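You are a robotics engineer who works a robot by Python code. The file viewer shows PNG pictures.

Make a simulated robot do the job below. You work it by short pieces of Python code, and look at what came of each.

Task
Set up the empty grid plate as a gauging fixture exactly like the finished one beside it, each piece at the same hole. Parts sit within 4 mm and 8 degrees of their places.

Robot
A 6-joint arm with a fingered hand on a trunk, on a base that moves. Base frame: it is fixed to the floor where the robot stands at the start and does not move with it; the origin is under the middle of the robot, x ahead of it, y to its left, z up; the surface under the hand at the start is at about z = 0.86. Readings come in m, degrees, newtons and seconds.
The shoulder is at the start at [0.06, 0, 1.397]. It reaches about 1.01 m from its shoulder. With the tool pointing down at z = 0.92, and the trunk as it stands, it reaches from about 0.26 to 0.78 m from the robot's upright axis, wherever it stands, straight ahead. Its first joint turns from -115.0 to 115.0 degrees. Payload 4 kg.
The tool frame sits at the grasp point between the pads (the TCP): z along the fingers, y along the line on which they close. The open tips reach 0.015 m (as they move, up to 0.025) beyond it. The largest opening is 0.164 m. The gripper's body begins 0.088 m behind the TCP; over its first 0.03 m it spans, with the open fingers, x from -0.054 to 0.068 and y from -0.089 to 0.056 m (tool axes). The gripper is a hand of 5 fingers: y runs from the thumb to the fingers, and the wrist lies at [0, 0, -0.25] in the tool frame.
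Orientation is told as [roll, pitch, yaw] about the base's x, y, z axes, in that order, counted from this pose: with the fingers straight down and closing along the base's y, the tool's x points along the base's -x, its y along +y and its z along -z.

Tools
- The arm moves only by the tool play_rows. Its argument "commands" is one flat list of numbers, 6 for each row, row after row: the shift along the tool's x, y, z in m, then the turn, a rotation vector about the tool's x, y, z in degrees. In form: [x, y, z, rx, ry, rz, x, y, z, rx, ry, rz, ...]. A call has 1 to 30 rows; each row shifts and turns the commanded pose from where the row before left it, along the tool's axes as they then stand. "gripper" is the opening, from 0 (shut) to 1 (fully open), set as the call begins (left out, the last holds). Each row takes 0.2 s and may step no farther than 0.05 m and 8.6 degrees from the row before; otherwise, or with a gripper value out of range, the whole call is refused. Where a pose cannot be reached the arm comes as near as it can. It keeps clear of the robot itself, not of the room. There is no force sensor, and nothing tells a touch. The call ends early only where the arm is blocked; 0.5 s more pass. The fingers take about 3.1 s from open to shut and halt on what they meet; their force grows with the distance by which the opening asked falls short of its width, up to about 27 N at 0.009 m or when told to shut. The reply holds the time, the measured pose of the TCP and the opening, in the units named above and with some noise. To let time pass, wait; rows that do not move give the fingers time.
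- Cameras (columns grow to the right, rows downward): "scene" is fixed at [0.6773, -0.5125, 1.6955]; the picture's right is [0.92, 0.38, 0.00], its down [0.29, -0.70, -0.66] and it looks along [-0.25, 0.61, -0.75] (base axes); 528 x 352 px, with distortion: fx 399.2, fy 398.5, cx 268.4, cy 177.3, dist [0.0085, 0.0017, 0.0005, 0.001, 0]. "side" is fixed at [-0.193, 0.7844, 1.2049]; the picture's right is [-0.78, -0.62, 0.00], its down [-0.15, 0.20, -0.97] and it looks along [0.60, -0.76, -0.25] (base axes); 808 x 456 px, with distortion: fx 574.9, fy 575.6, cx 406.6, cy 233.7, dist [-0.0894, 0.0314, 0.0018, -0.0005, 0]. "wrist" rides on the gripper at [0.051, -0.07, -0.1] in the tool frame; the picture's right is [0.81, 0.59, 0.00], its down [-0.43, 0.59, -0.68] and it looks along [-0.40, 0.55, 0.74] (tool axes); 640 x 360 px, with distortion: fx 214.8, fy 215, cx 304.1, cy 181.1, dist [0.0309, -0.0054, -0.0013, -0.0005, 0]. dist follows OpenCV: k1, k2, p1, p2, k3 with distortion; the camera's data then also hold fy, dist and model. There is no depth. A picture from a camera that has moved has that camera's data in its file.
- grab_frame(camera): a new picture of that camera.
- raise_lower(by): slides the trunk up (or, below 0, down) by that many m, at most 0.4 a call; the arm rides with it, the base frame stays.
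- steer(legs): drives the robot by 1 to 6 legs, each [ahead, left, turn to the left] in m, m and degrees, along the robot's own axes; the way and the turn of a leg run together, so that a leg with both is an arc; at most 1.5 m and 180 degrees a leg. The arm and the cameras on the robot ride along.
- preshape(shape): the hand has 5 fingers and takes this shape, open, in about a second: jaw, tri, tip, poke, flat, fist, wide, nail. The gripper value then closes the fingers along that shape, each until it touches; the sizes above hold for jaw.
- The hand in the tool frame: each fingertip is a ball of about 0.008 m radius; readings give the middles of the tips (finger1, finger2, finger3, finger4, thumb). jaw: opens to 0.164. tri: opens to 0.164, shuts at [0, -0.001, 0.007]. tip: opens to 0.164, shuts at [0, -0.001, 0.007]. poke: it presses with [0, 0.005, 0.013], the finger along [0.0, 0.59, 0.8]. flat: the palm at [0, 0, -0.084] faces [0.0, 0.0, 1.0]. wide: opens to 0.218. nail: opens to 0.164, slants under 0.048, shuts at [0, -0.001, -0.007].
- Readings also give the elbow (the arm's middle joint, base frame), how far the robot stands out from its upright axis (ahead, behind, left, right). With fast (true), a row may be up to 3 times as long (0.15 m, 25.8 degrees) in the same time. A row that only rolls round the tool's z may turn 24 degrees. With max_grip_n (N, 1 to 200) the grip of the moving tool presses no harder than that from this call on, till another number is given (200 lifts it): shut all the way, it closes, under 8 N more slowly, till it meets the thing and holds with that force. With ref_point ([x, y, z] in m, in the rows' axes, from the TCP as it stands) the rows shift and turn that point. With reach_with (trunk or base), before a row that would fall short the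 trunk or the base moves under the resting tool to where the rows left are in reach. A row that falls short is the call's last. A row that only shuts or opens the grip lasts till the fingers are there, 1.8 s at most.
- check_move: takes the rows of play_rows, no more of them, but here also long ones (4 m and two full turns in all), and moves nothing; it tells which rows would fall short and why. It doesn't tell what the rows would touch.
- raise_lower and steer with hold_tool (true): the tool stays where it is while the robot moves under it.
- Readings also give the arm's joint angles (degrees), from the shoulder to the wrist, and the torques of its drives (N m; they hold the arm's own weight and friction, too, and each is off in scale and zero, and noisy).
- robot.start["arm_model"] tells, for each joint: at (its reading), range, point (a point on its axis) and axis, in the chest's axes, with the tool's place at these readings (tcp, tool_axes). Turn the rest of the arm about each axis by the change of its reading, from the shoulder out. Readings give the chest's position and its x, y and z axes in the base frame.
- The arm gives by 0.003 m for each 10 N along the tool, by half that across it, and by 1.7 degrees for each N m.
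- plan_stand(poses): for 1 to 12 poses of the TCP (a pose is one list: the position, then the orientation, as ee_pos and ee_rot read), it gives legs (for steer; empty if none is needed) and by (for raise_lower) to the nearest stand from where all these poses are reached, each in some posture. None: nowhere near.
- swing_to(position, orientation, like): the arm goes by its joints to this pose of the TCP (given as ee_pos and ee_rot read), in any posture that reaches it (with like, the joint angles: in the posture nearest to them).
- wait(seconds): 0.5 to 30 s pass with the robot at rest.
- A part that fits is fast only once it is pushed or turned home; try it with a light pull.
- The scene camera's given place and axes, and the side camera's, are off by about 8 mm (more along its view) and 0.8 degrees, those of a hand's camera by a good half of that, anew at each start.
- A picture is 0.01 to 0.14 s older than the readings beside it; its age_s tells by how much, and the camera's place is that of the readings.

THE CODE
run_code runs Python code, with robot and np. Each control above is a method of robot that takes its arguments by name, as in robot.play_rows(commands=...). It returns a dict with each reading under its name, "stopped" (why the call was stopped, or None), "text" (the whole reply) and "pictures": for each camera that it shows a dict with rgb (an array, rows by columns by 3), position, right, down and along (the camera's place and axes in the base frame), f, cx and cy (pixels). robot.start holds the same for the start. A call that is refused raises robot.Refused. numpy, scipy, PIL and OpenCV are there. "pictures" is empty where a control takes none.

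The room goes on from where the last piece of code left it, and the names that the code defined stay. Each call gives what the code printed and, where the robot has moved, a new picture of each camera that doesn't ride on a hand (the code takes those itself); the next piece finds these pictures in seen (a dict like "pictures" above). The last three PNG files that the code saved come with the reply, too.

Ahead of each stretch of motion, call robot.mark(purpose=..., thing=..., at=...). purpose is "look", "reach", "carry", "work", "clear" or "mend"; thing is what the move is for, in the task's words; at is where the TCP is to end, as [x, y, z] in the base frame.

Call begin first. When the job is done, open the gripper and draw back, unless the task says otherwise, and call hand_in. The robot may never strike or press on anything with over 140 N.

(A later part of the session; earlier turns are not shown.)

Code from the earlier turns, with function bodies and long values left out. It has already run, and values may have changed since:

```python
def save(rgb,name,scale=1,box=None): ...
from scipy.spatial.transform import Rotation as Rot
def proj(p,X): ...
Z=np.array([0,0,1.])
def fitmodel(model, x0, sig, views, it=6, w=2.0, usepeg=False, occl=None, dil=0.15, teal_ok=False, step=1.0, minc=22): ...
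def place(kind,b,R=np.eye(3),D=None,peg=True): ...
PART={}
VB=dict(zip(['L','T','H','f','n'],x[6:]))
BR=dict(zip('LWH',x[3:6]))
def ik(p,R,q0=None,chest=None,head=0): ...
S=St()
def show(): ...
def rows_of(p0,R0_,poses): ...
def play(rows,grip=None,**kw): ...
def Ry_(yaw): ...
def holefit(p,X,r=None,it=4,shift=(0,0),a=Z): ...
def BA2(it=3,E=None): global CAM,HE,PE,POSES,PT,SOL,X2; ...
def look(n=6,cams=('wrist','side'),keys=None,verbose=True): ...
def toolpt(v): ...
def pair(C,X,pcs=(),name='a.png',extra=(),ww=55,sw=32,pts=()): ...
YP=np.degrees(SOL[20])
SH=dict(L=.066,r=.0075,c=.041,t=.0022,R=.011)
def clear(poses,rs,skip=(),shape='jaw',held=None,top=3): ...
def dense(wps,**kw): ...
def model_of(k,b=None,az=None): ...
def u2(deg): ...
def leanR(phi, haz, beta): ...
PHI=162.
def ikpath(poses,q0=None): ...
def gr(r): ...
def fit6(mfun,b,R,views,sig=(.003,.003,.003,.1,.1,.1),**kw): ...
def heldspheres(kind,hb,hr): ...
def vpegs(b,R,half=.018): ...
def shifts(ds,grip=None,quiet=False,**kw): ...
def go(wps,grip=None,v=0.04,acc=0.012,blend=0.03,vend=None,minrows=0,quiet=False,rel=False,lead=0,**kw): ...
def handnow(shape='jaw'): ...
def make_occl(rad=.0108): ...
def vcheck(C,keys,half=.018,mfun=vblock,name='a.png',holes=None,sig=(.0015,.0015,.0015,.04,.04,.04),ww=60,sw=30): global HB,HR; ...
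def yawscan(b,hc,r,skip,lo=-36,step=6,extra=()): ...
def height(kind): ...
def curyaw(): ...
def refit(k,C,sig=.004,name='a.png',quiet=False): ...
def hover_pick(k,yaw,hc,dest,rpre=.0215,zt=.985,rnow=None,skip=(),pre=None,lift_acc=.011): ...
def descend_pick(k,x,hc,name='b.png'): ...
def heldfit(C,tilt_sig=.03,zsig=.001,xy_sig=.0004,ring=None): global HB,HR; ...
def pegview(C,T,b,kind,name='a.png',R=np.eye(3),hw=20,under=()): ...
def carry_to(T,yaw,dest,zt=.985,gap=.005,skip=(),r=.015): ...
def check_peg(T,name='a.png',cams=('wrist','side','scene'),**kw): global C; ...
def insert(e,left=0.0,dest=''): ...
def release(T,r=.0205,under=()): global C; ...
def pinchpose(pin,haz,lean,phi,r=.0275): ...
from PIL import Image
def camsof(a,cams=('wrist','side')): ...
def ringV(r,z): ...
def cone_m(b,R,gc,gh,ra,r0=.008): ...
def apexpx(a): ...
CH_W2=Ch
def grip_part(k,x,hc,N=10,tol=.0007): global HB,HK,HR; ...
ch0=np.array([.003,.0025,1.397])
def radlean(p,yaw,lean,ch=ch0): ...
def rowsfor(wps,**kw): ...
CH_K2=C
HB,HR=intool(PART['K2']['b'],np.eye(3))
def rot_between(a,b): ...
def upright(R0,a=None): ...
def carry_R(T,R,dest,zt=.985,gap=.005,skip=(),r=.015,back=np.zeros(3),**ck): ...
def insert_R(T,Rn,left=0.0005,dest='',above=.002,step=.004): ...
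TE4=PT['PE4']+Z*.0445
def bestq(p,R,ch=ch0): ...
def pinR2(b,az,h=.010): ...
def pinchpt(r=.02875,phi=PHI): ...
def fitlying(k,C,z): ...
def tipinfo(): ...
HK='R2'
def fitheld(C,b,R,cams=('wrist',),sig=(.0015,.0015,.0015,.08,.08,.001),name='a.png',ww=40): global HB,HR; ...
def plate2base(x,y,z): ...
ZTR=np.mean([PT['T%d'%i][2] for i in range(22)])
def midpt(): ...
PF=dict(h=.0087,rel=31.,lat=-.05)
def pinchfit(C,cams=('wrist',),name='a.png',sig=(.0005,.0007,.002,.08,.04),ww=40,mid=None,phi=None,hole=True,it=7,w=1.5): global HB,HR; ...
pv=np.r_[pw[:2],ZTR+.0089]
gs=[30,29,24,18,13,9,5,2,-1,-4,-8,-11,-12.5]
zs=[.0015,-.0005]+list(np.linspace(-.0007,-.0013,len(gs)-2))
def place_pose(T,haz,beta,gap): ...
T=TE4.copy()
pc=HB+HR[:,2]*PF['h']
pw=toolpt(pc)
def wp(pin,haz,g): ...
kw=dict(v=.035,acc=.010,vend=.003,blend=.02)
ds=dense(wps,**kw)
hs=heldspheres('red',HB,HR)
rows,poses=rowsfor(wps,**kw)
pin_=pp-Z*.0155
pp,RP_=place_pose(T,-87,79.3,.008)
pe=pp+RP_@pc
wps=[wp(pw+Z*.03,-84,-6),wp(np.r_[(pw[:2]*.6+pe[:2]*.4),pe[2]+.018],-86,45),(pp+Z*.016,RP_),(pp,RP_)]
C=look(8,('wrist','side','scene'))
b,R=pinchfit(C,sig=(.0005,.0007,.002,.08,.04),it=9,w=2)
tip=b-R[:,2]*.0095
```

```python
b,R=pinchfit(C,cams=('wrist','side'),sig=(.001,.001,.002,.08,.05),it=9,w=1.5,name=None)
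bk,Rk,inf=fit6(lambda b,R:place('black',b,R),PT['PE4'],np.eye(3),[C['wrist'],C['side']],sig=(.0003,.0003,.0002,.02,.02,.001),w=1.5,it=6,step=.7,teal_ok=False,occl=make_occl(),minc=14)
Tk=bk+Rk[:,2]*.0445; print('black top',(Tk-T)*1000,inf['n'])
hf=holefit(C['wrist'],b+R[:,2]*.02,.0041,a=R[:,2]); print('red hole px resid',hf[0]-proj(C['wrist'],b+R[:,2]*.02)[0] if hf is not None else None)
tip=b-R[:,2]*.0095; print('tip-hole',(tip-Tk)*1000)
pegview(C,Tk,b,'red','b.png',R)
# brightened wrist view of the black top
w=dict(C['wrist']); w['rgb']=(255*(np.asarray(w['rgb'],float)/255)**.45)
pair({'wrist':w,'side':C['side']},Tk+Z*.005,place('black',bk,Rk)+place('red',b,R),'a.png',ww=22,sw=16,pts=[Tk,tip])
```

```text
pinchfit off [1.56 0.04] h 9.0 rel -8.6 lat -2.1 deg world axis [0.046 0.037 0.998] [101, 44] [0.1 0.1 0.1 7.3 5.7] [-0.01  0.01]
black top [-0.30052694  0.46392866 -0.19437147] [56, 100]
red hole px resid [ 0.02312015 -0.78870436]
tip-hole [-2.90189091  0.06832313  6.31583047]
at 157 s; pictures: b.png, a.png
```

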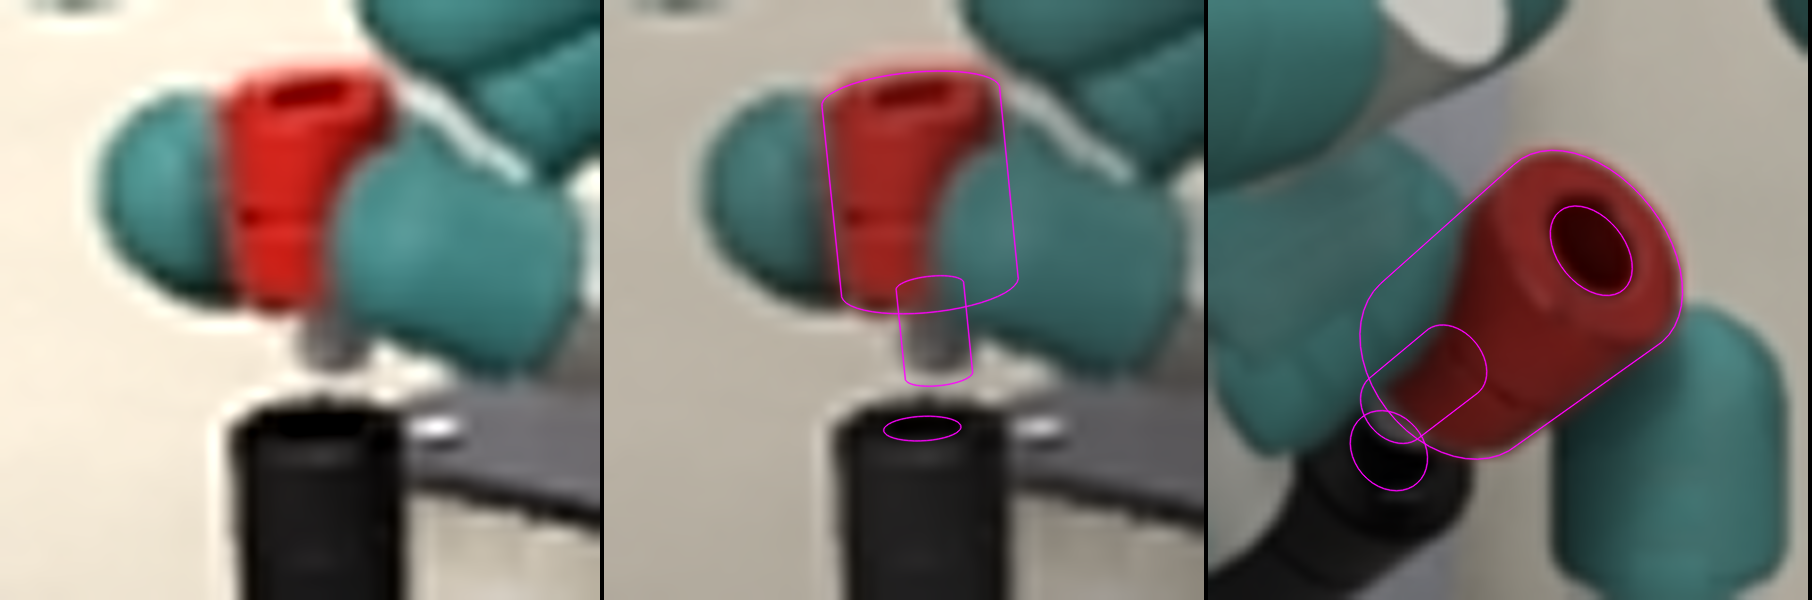

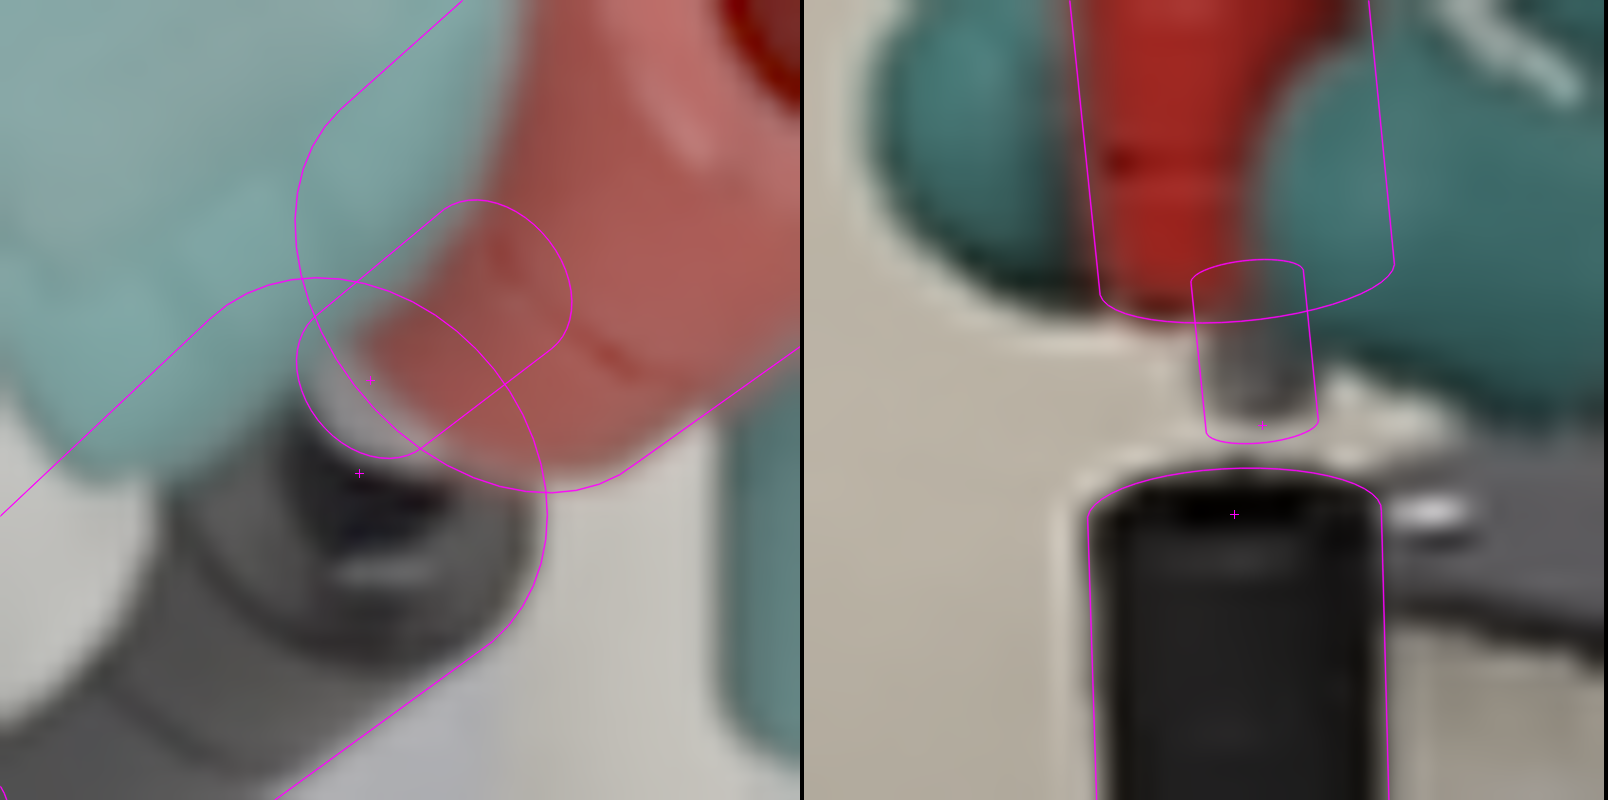

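```python
e=tip-Tk+np.array([.0003,0,0])
robot.mark(purpose='work',thing='seat the red standoff in the black one at E4',at=[float(a) for a in S.p-[e[0],e[1],e[2]+.008]])
shifts([[-e[0],-e[1],-(e[2]-.0018)]])
C=look(8,('wrist','side','scene'))
def pegcheck(C,base,kindb,h):
    b,R=pinchfit(C,cams=('wrist','side'),sig=(.0015,.001,.002,.06,.05),it=9,w=1.5,name=None)
    bk,Rk,inf=fit6(lambda b,R:place(kindb,b,R),base,np.eye(3),[C['wrist'],C['side']],sig=(.0003,.0003,.0002,.015,.015,.001),w=1.5,it=6,step=.7,teal_ok=False,occl=make_occl(),minc=14)
    Tk=bk+Rk[:,2]*h; tip=b-R[:,2]*.0095; print('lower top',((Tk-base-Z*h)*1000).round(2),inf['n'],'tip-hole',((tip-Tk)*1000).round(2))
    w=dict(C['wrist']); w['rgb']=(255*(np.asarray(w['rgb'],float)/255)**.5)
    pair({'wrist':w,'side':C['side']},Tk+Z*.007,place(kindb,bk,Rk)+place(PART[HK]['kind'],b,R),'a.png',ww=28,sw=20,pts=[Tk,tip])
    return b,R,Tk,tip-Tk
b,R,Tk2,e=pegcheck(C,PT['PE4'],'black',.0445); print('vs earlier top',(b-R[:,2]*.0095-Tk)*1000)
```

```text
t 157.5 stopped None | p [0.4425 0.2292 0.9628] rpy [ -59.88   68.59 -148.33] | ee [0.4434, 0.2297, 0.9628] [-59.8, 68.6, -148.3] | cmd-p [ 2.9  2.7 -0.2] gap 0.0328
   tips r [24.6 24.5 24.5 24.7 24.2] z [5.4 6.1 7.5 5.8 6.7] q [2.4, 81.2, 0.0, 98.5, 84.2, 79.5, -71.2] tq [0.53, -27.21, 0.21, -1.23, -0.34, 1.85, 0.04] chest [0.0028, 0.0015, 1.3966]
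holes 5 / 5 corr [ 0.7 -0.1 -0.7 -0.7 -1.8 -0.6] sd [0.2  0.14 0.19] -> p [0.4431 0.229  0.9622] [ -59.64   68.65 -148.15] cmd-p [2.2 2.9 0.5]
pinchfit off [ 1.8 -0.3] h 9.0 rel -9.1 lat -2.5 deg world axis [0.053 0.03  0.998] [108, 43] [0.1 0.1 0.1 7.7 7. ] [0.11 0.13]
lower top [-0.33  0.61 -0.32] [49, 95] tip-hole [-0.91 -0.57  1.91]
vs earlier top [-0.93479482 -0.42537582  1.7786193 ]
at 158 s; pictures: scene, side, a.png
```

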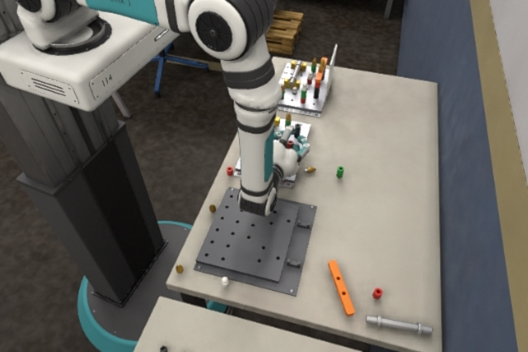

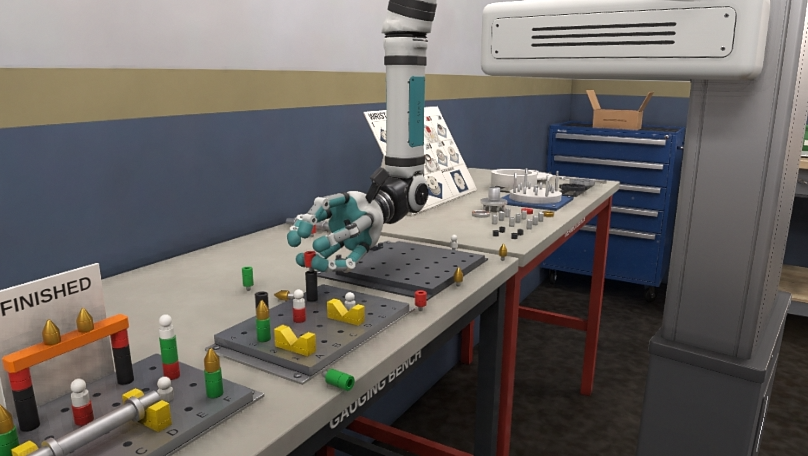

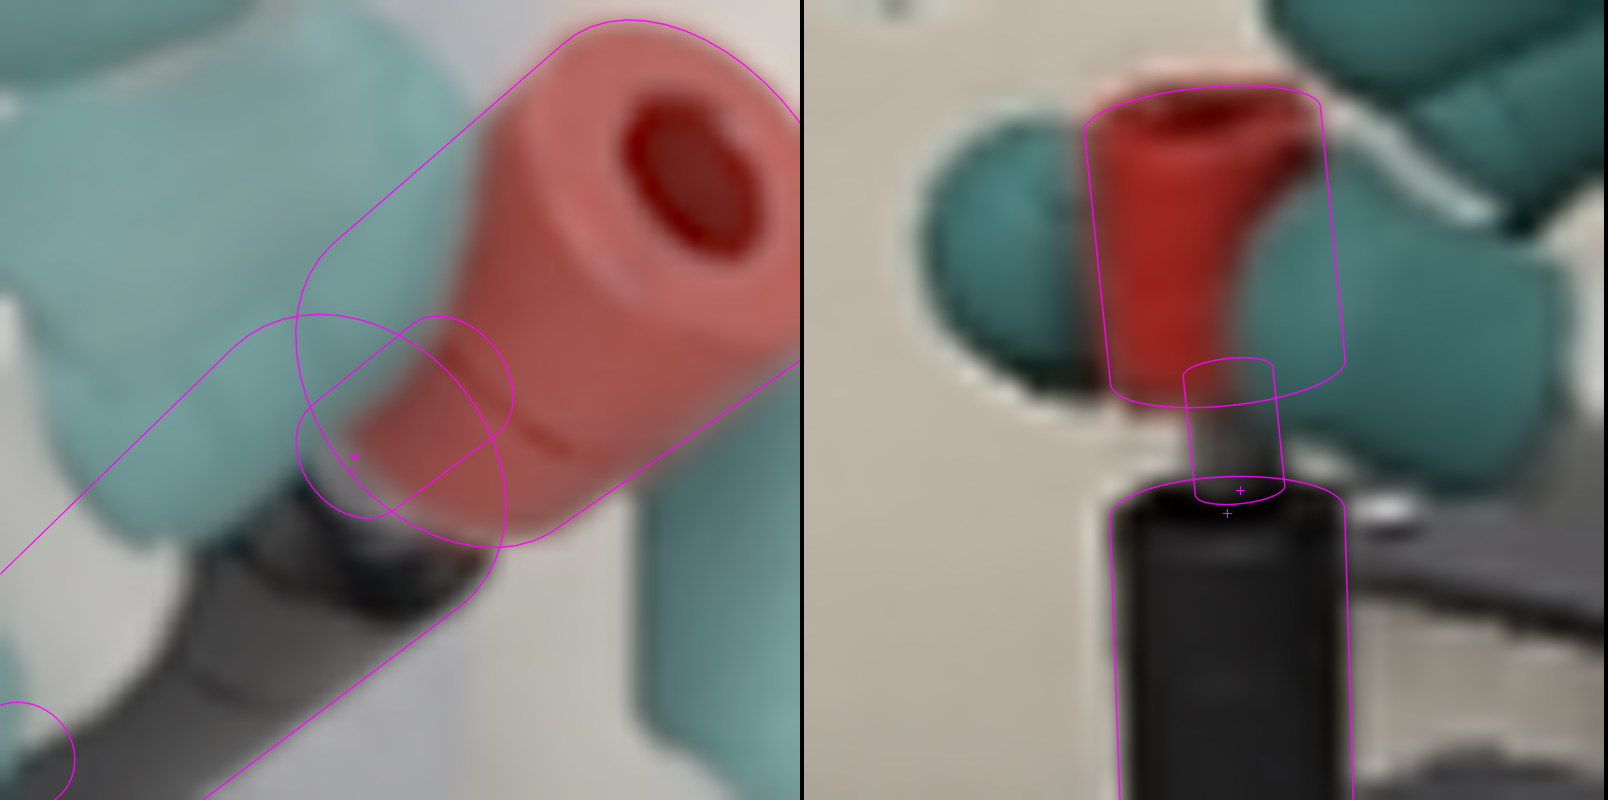

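```python
shifts([[.00065,.0005,-.0005],[0,0,-.003],[-.0001,0,-.003],[-.0001,-.0001,-.0032]]); tipinfo()
C=look(8,('wrist','side','scene'))
b,R,Tk2,e=pegcheck(C,PT['PE4'],'black',.0445)
```

```text
t 158.7 stopped None | p [0.4434 0.229  0.9536] rpy [ -59.72   68.59 -148.24] | ee [0.4435, 0.2291, 0.9538] [-59.7, 68.6, -148.3] | cmd-p [ 2.4  3.3 -0.6] gap 0.0326
   tips r [24.6 24.5 24.5 23.9 24.2] z [5.4 6.1 7.5 6.4 6.7] q [2.4, 82.7, 0.0, 97.0, 84.3, 79.5, -71.2] tq [0.29, -27.27, 0.27, -1.12, -0.32, 1.82, 0.02] chest [0.0027, 0.0015, 1.3966]
r [24.6 24.5 24.5 23.9 24.2] daz [-1.  3. -2.  1.  0.] sep34 29.5 mid [-18.2   6.4   7. ]
holes 7 / 7 corr [ 0.4  0.4 -0.4  0.9 -2.1  0.8] sd [0.16 0.07 0.29] -> p [0.4438 0.2295 0.9531] [ -59.66   68.72 -148.14] cmd-p [ 2.   2.9 -0.2]
pinchfit off [ 1.78 -0.03] h 9.1 rel -9.1 lat -1.1 deg world axis [0.027 0.027 0.999] [98, 30] [ 0.1  0.1  0.1 13.3  8. ] [-0.1  -0.04]
lower top [-0.4   0.6  -0.39] [42, 79] tip-hole [ 0.31  0.03 -6.7 ]
at 159 s; pictures: scene, side, a.png
```

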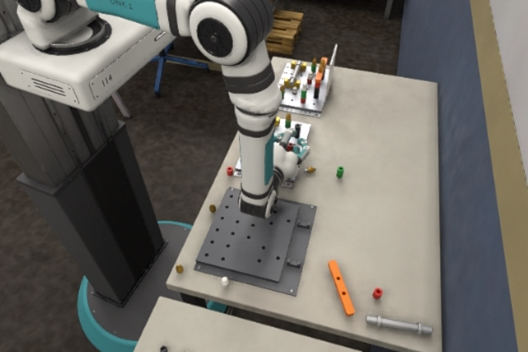

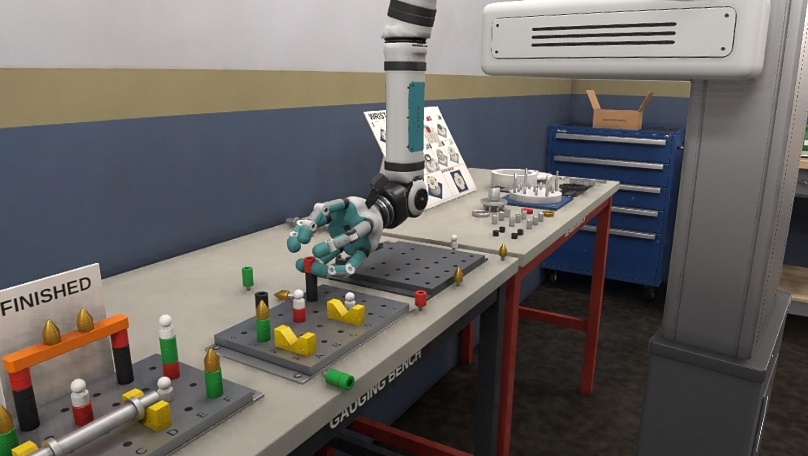

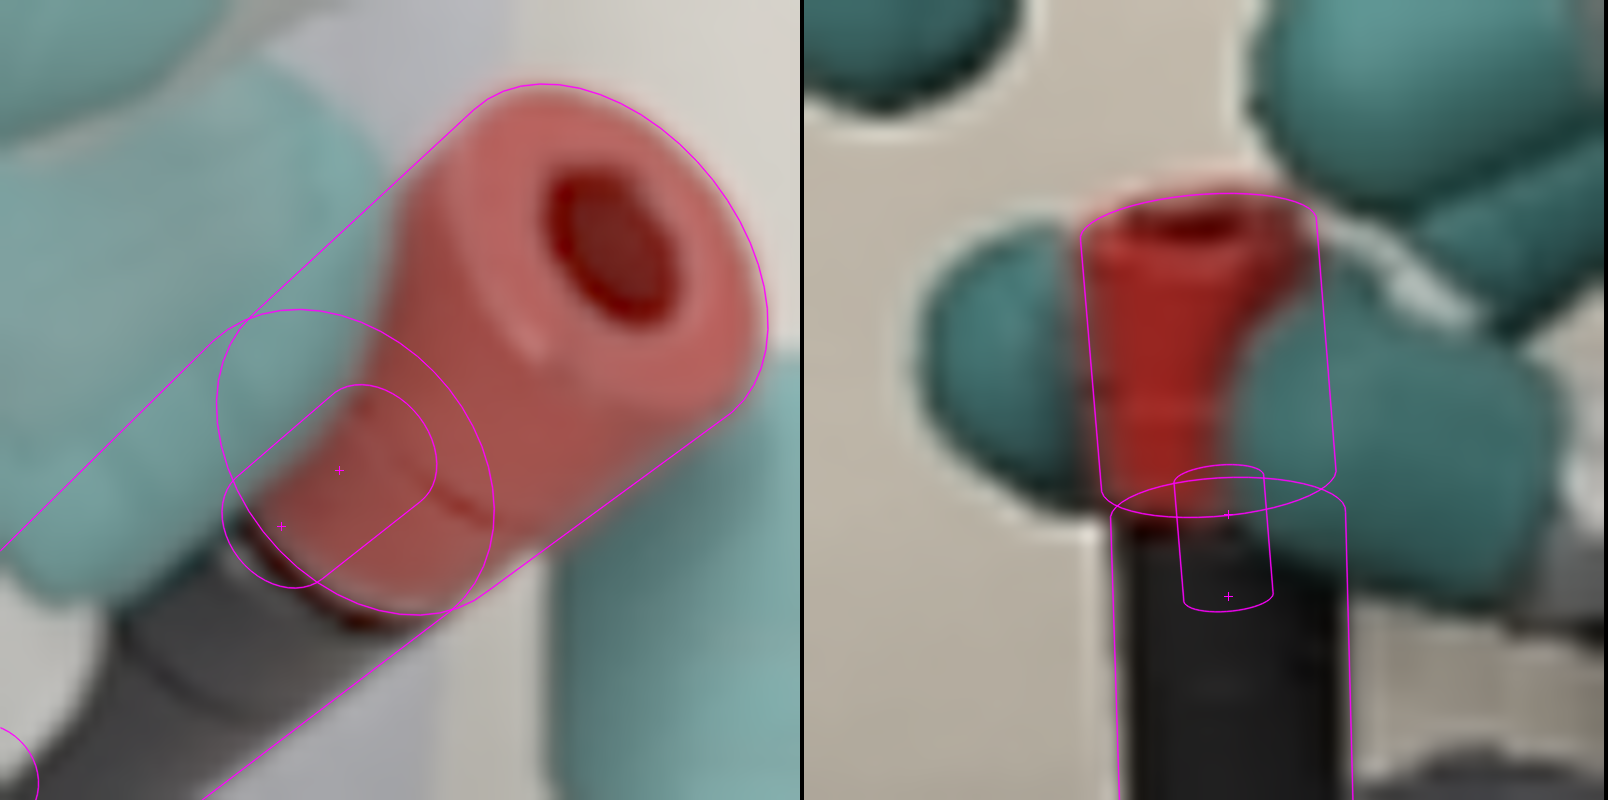

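```python
robot.mark(purpose='clear',thing='red standoff at E4',at=[float(a) for a in S.p+[0,-.03,.04]])
f=-u2(-87)
shifts([np.zeros(3),f*.0007,f*.0007,f*.0004,np.zeros(3)],grip=gr(.044),max_grip_n=3); tipinfo()
C=look(8,('wrist','side','scene'))
def seatcheck(C,kind,T,under=(),cams=('wrist','side'),name='a.png'):
    b,R,inf=fit6(lambda b,R:place(kind,b,R),T,np.eye(3),[C[c] for c in cams],sig=(.0007,.0007,.002,.04,.04,.001),w=1.8,it=6,step=.7,teal_ok=True,occl=make_occl(),minc=14)
    print('seat error',((b-T)*1000).round(2),'tilt',np.degrees(R[:2,2]).round(1),inf['n']); pair({c:C[c] for c in cams},T+Z*.005,place(kind,T)+list(under),name); return b,R
b,R=seatcheck(C,'red',TE4,place('black',PT['PE4']))
```

```text
t 160.8 stopped None | p [0.4427 0.2311 0.9529] rpy [ -59.8    68.61 -148.28] | ee [0.4441, 0.2321, 0.9522] [-59.7, 68.6, -148.2] | cmd-p [3.  3.1 0. ] gap 0.071
   tips r [43.1 44.3 43.5 44.6 44. ] z [6.  6.  6.8 6.9 7.8] q [2.1, 82.7, 0.0, 97.1, 84.6, 79.5, -71.2] tq [-0.2, -27.08, 0.03, -1.8, -0.24, 1.91, 0.09] chest [0.0027, 0.0015, 1.3966]
r [43.1 44.3 43.5 44.6 44. ] daz [-1.  1.  1.  1. -0.] sep34 51.5 mid [-34.2  10.2   6.8]
holes 8 / 8 corr [ 1.   0.2  0.2  0.2 -0.2  0.1] sd [0.14 0.07 0.14] -> p [0.4437 0.2313 0.9532] [ -59.81   68.63 -148.28] cmd-p [ 2.   2.8 -0.2]
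seat error [ 0.25  0.09 -0.07] tilt [0.9 0.3] [162, 72]
at 161 s; pictures: scene, side, a.png
```

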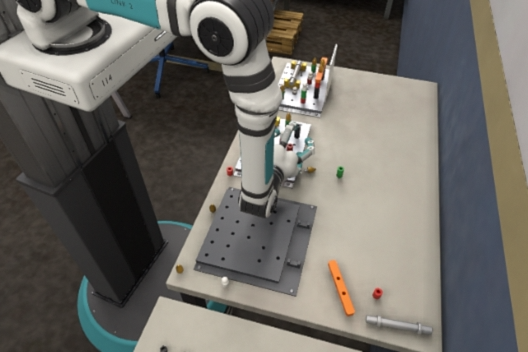

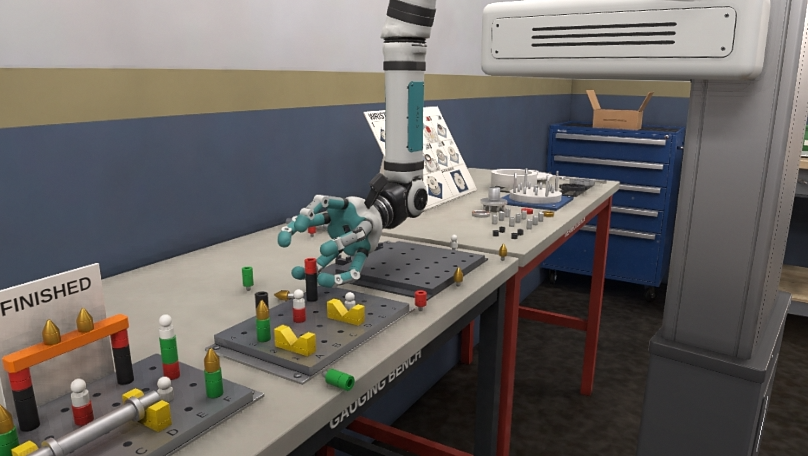

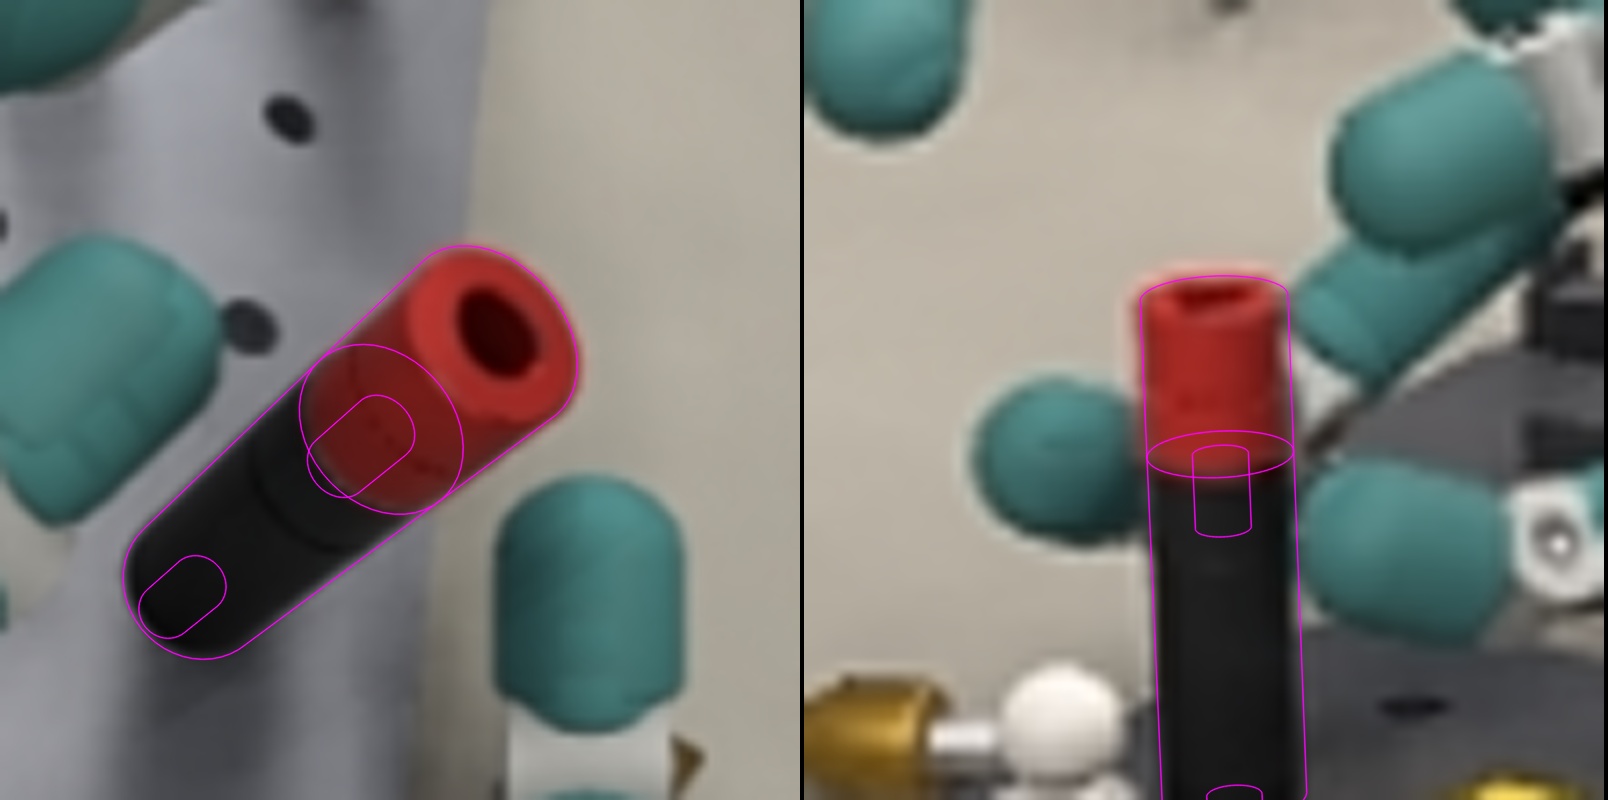

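```python
PART['R2'].update(b=TE4.copy(),lying=False,done=True,az=0.)
print(SH,BR)
v=PART['SHAFT']; x0=np.r_[v['b'],v['az']]
Cs={'w1':CH_W2['wrist'],'w2':CH_K2['wrist'],'scene':C['scene']}
x,inf=fitmodel(lambda x:model_of('SHAFT',x[:3],x[3]),x0,[.004,.004,.0004,.06],list(Cs.values()),w=2,step=.8,it=8,minc=16)
print((x-x0)*[1000,1000,1000,57.3],inf['n'],inf['sd']*1000)
ims=[]
def overlay(c,X,pcs,hw,hh,scale):
    q=proj(c,X)[0]; import cv2
    x0_,y0_=int(q[0]-hw),int(q[1]-hh); rgb=np.asarray(c['rgb']); pad=200
    im=np.pad(np.clip(rgb,0,255).astype(np.uint8),((pad,pad),(pad,pad),(0,0)))[y0_+pad:y0_+pad+2*hh,x0_+pad:x0_+pad+2*hw]
    im=cv2.resize(im,None,fx=scale,fy=scale,interpolation=cv2.INTER_CUBIC)
    for n,V in pcs:
        P2=(proj(c,V)-[x0_,y0_]+.5)*scale-.5; h=cv2.convexHull(np.round(P2*16).astype(np.int32)); cv2.polylines(im,[h],True,(255,0,255),1,cv2.LINE_AA,4)
    return im
pcs=model_of('SHAFT',x[:3],x[3])
Image.fromarray(np.vstack([overlay(Cs['w1'],x[:3]-[.03,0,0],pcs,100,50,6),overlay(Cs['w2'],x[:3],pcs,75,25,8),overlay(Cs['scene'],x[:3],pcs,50,15,12)])).save('a.png')
xS=x.copy()
TS=(PT['PA1']+PT['PA2']+PT['PD1']+PT['PD2'])/4+Z*(VB['n']+.0075*2**.5)
for haz in (YP-90,YP+90):
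  for g in (30,36,44,52):
    p,R=pinchpose(TS,haz,g,PHI,.0235)
    print(round(haz),g,[[(c[0],c[1],c[2]) for c in clear([(p,R)],r,skip=['SHAFT'],top=2)] for r in (.0235,.034,.040)])
```

```text
{'L': 0.066, 'r': 0.0075, 'c': 0.041, 't': 0.0022, 'R': 0.011} {'L': np.float64(0.06372392146073338), 'W': np.float64(0.0083179282258437), 'H': np.float64(0.012960209540792337)}
[-3.02084348 -1.49216061  0.50887229 -0.04003238] [253, 183, 85] [0.05537419 0.06198167 0.0433385  1.28380063]
-82 30 [[(8.1, 'V2', 'f4.1'), (8.7, 'plate', 'f3.2')], [(3.2, 'V2', 'f4.1'), (4.4, 'plate', 'f3.2')], [(1.6, 'V2', 'f4.1'), (2.0, 'plate', 'f3.2')]]
-82 36 [[(4.3, 'V2', 'f4.1'), (8.6, 'plate', 'f3.2')], [(0.1, 'V2', 'f4.1'), (3.6, 'plate', 'f3.2')], [(-0.1, 'V2', 'f4.1'), (0.7, 'plate', 'f3.2')]]
-82 44 [[(-1.5, 'V2', 'f4.1'), (8.5, 'plate', 'f3.2')], [(-2.7, 'V2', 'f3.1'), (2.6, 'plate', 'f3.2')], [(-0.8, 'plate', 'f3.2'), (-0.7, 'V2', 'f3.1')]]
-82 52 [[(-6.3, 'V2', 'f4.1'), (7.0, 'plate', 'f3.2')], [(-2.9, 'V2', 'f4.1'), (0.9, 'plate', 'f3.2')], [(-2.2, 'plate', 'f3.2'), (-0.7, 'V2', 'f4.1')]]
98 30 [[(0.2, 'W1', 'f5.2'), (6.6, 'C1', 'f4.0')], [(-4.9, 'W1', 'f5.2'), (0.3, 'C1', 'f4.0')], [(-6.4, 'W1', 'f5.2'), (-2.3, 'C1', 'f4.0')]]
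98 36 [[(1.1, 'W1', 'f5.2'), (4.3, 'V1', 'f4.1')], [(-4.4, 'W1', 'f5.2'), (-0.1, 'C1', 'f4.0')], [(-6.2, 'W1', 'f5.2'), (-2.2, 'C1', 'f4.0')]]
98 44 [[(-1.5, 'V1', 'f4.1'), (3.0, 'W1', 'f5.2')], [(-2.7, 'V1', 'f3.1'), (-2.7, 'W1', 'f5.2')], [(-5.5, 'W1', 'f5.2'), (-2.9, 'G1', 'f4.0')]]
98 52 [[(-6.3, 'V1', 'f4.1'), (3.5, 'G1', 'f4.0')], [(-2.9, 'V1', 'f3.1'), (-1.0, 'G1', 'f4.0')], [(-3.3, 'W1', 'f5.2'), (-2.6, 'G1', 'f4.0')]]
at 161 s; pictures: a.png
```

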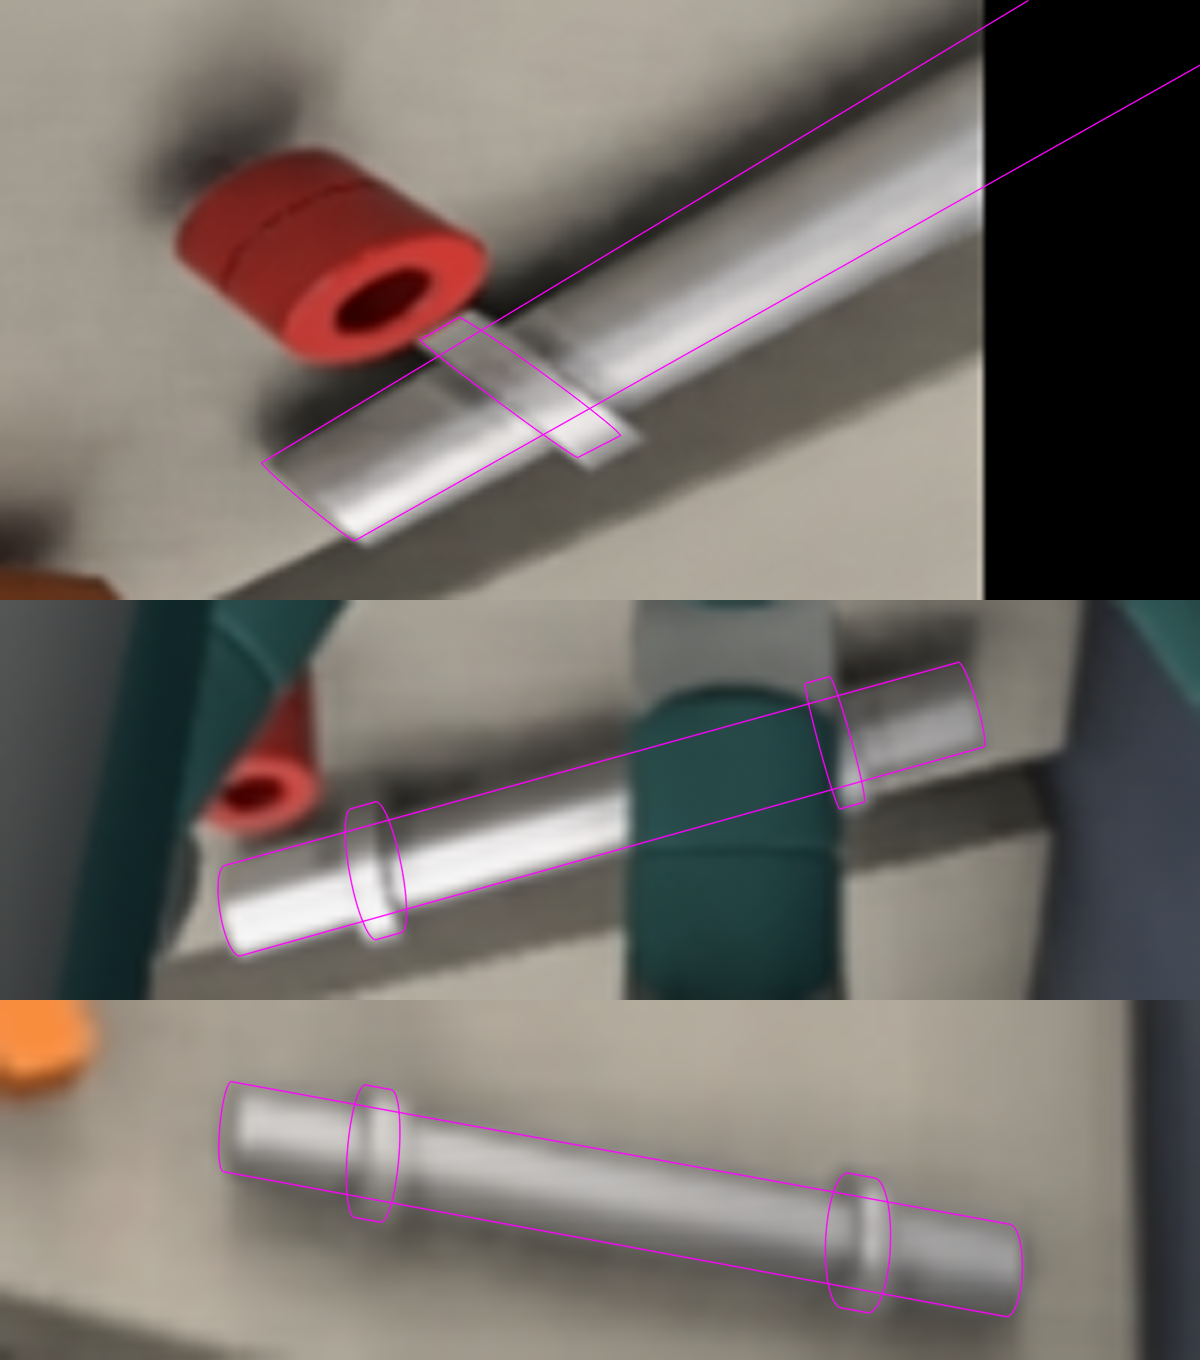

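```python
PART['SHAFT']['b'][:2]=xS[:2]; PART['SHAFT']['az']=xS[3]
print(clear([pinchpose(TS,YP-90,30,PHI,.0235)],.04,skip=['SHAFT','V2','plate'],top=4))
b=PART['R4']['b']; RR=Ry_(-140); ph=b+Z*(.02+.017+.007); pgR=b+Z*.021
f=u2(-87)
wps=[(S.p+f*.035+Z*.022,S.R),(np.array([.56,.08,1.0]),leanR(PHI,-100,45)),(np.r_[ph[:2],.965],RR),(ph,RR)]; kw=dict(v=.04,acc=.010,vend=.003,blend=.03)
ds=dense(wps,**kw); rows,poses=rowsfor(wps,**kw); print(len(poses)); print(np.round(ikpath(poses),0))
n0=len(ds)//len(poses)
print(clear(ds,.044,top=3))
for i in range(6): 
    r=max(.0215,.044-.0053*(i+1)); print(i,r,clear([poses[i]],r,top=2))
print(robot.check_move(commands=rows+rows_of(ph,RR,[(pgR,RR)]))['text'][:200])
print(ik(pgR,RR,q0=np.array([5,80,40,0,50,40.]),chest=ch0))
```

```text
[(5.9, 'R3', 'f3.1', 0), (6.9, 'W1', 'f3.1', 0), (11.8, 'C1', 'f2.2', 0), (12.3, 'G1', 'f2.2', 0)]
18
[[  3.  82.  98.  84.  79. -71.   0.]
 [  5.  80.  99.  81.  79. -70.   0.]
 [  8.  77. 101.  79.  77. -69.   0.]
 [ 10.  72. 103.  79.  70. -65.   0.]
 [ 11.  67. 104.  78.  63. -61.   0.]
 [ 11.  63. 105.  76.  57. -56.   0.]
 [ 11.  59. 105.  73.  50. -50.   0.]
 [ 11.  58. 101.  68.  44. -40.   0.]
 [ 10.  58.  96.  59.  40. -27.   0.]
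 [  9.  60.  90.  47.  37. -11.   0.]
 [  8.  63.  82.  33.  37.   6.   0.]
 [  7.  67.  72.  19.  40.  23.   0.]
 [  6.  72.  61.   8.  46.  36.   0.]
 [  5.  78.  50.   2.  51.  43.   0.]
 [  5.  83.  44.   0.  53.  45.   0.]
 [  5.  85.  41.   0.  53.  45.   0.]
 [  5.  87.  40.   0.  53.  45.   0.]
 [  5.  87.  39.   0.  53.  45.   0.]]
[(6.1, 'K2', 'f4.2', 0), (6.6, 'R2', 'f4.2', 0), (17.6, 'SHAFT', 'f3.2', 71)]
0 0.0387 [(3.0, 'R2', 'f4.2', 0), (3.7, 'K2', 'f4.2', 0)]
1 0.0334 [(10.0, 'R2', 'f4.2', 0), (17.2, 'K2', 'f4.2', 0)]
2 0.028099999999999997 [(28.2, 'R2', 'f4.2', 0), (38.2, 'K2', 'f4.2', 0)]
3 0.022799999999999997 [(59.3, 'R2', 'f4.2', 0), (67.8, 'K2', 'f4.2', 0)]
4 0.0215 [(78.0, 'tray', 'f3.2', 0), (78.1, 'cradle1', 'f3.0', 0)]
5 0.0215 [(82.3, 'cradle1', 'f3.2', 0), (86.6, 'tray', 'f4.2', 0)]
every row is in reach
fingertips at the last pose, as now bent (base frame): [[0.781, -0.022, 0.884], [0.802, -0.07, 0.884], [0.761, -0.103, 0.883], [0.718, -0.076, 0.883], [0.731, -0.026, 0.883]]
(array([ 5.01830595, 91.95445702, 33.84451637,  0.00142815, 54.20650199, 44.98318977]), np.float64(8.269278265305004e-13))
at 161 s; pictures: scene, side
```

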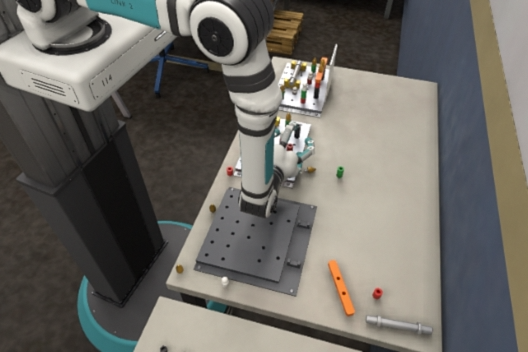

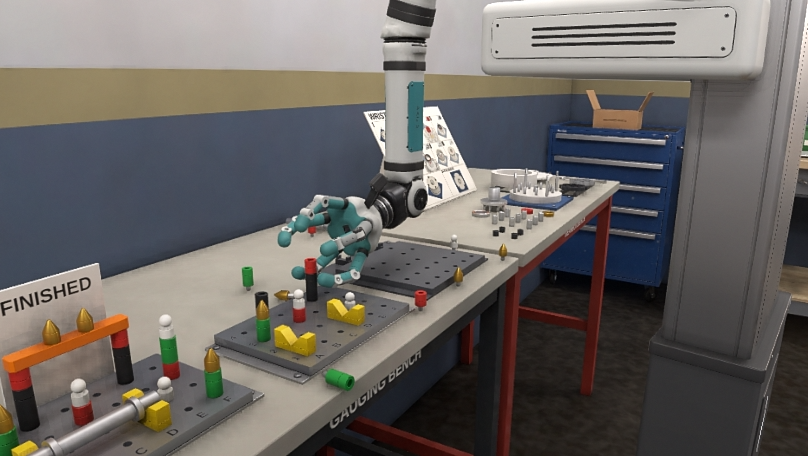

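```python
robot.mark(purpose='reach',thing='red standoff for B4',at=[float(a) for a in pgR])
go(wps,grip=gr(.0215),**kw)
C=look(8,('wrist','side','scene')); x,inf=refit('R4',C); CH_R4=C; save(C['wrist']['rgb'],'c.png',2)
b,R=seatcheck(C,'red',TE4,place('black',PT['PE4']),cams=('side','scene'),name='b.png') if False else (None,None)
```

```text
t 164.7 stopped None | p [ 0.7596 -0.0595  0.9133] rpy [  -0.58    0.1  -139.91] | ee [0.7596, -0.0593, 0.9125] [-0.6, 0.1, -139.9] | cmd-p [1.6 1.6 0.6] gap 0.0263
   tips r [21.6 21.9 20.4 20.9 20.8] z [7.3 7.1 7.4 7.1 7.1] q [5.1, 86.9, 0.0, 40.1, 0.6, 53.2, 44.3] tq [0.0, -37.31, -0.03, -10.3, -0.28, 0.08, 0.01] chest [0.0042, 0.0006, 1.396]
holes 0 / 0 corr [0. 0. 0. 0. 0. 0.] sd [0.6 0.6 0.6] -> p [ 0.7596 -0.0595  0.9133] [  -0.58    0.1  -139.91] cmd-p [1.6 1.6 0.6]
R4 moved by [ 0.62  0.78 -1.52] 0.0 [75, 41, 7] 0.09 sd [0.05 0.15] in tool [ 0.9  1.4 44.3]
at 165 s; pictures: scene, side, a.png, c.png
```

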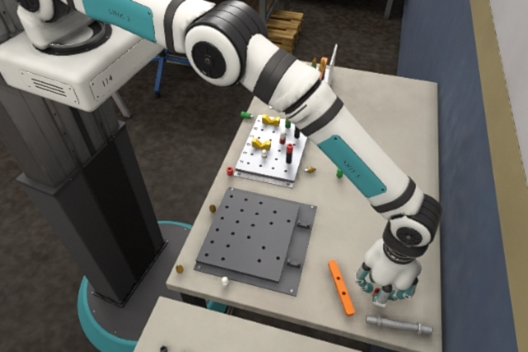

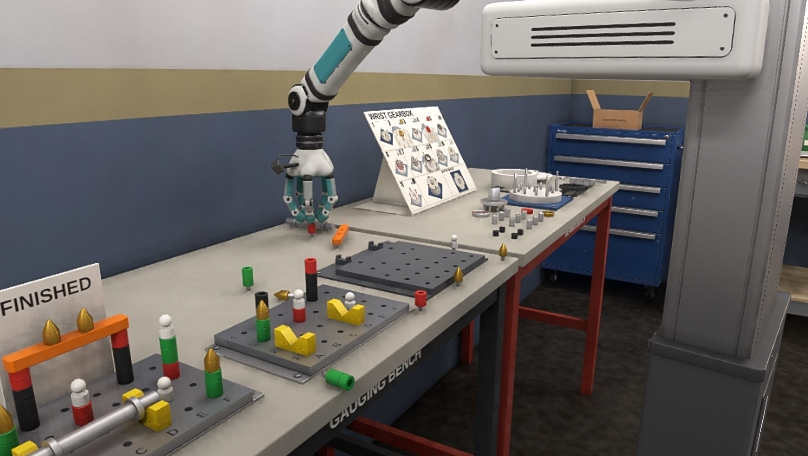

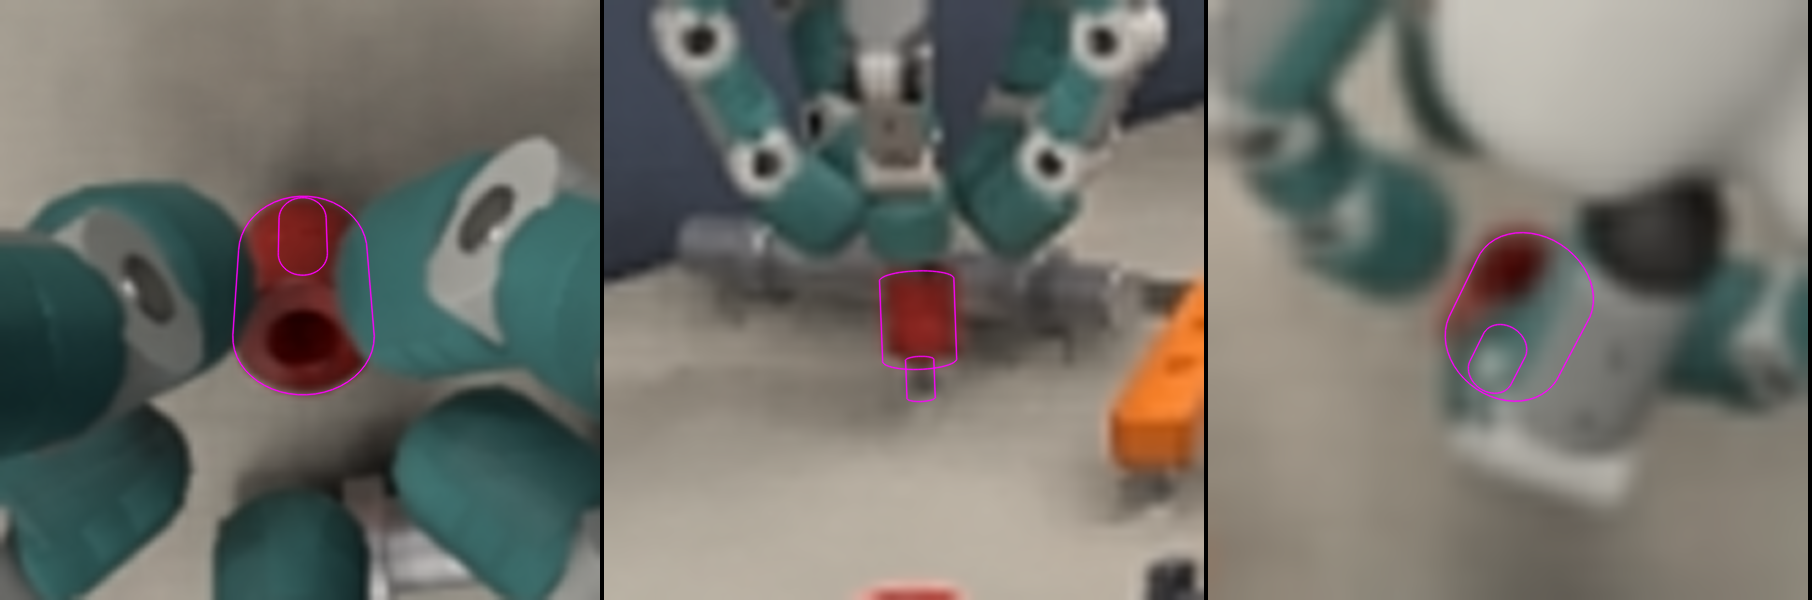

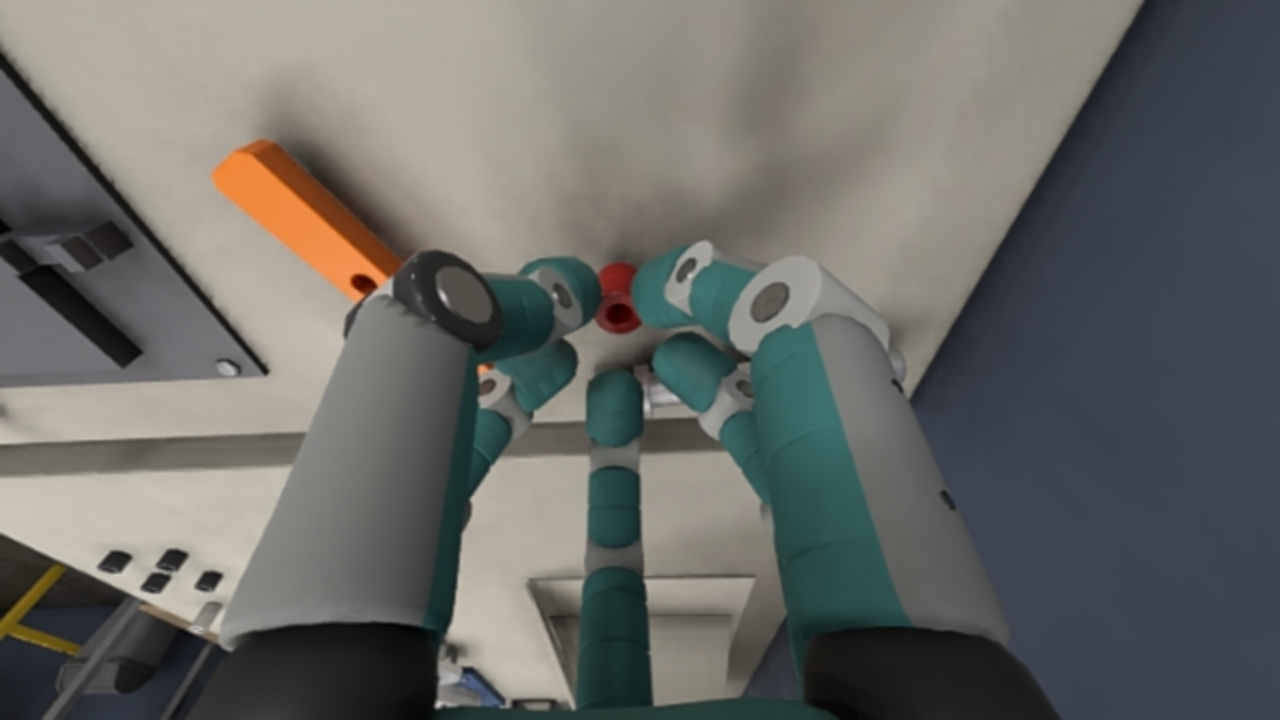

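```python
x[1]+=.0006
x,inf=descend_pick('R4',x,.0135)
xw=fitlying('R4',C,.8705); print('in tool',(xw[:3]-S.p)@S.R*1000)
hf=holefit(C['wrist'],xw[:3]+Z*.02,.0041); print(hf[0]-proj(C['wrist'],xw[:3]+Z*.02)[0])
```

```text
t 166.0 stopped None | p [ 0.7599 -0.0592  0.8917] rpy [  -0.15   -0.11 -139.86] | ee [0.7596, -0.059, 0.8906] [-0.2, -0.1, -139.8] | cmd-p [ 2.7  1.6 -0.1] gap 0.0263
   tips r [21.6 21.9 20.4 20.9 20.8] z [7.3 7.1 7.4 7.1 7.1] q [4.9, 91.3, 0.0, 34.9, 0.0, 53.7, 45.0] tq [-0.08, -37.18, -0.09, -10.1, -0.35, 0.04, 0.03] chest [0.0042, 0.0006, 1.396]
holes 0 / 0 corr [0. 0. 0. 0. 0. 0.] sd [0.6 0.6 0.6] -> p [ 0.7599 -0.0592  0.8917] [  -0.15   -0.11 -139.86] cmd-p [ 2.7  1.6 -0.1]
R4 moved by [-0.73 -1.25 -0.27] 0.0 [130, 0] 0.14 sd [0.04 0.39] in tool [-0.4  1.1 21.5]
R4 [-0.12  0.45 -0.    0.  ] [63] [-0.41783394]
in tool [ 1.15697232  0.21560018 21.23736702]
Traceback (most recent call last):
  File "code113", line 4, in <module>
    hf=holefit(C['wrist'],xw[:3]+Z*.02,.0041); print(hf[0]-proj(C['wrist'],xw[:3]+Z*.02)[0])
                                                     ~~^^^
TypeError: 'NoneType' object is not subscriptable
at 166 s; pictures: scene, side, b.png
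```

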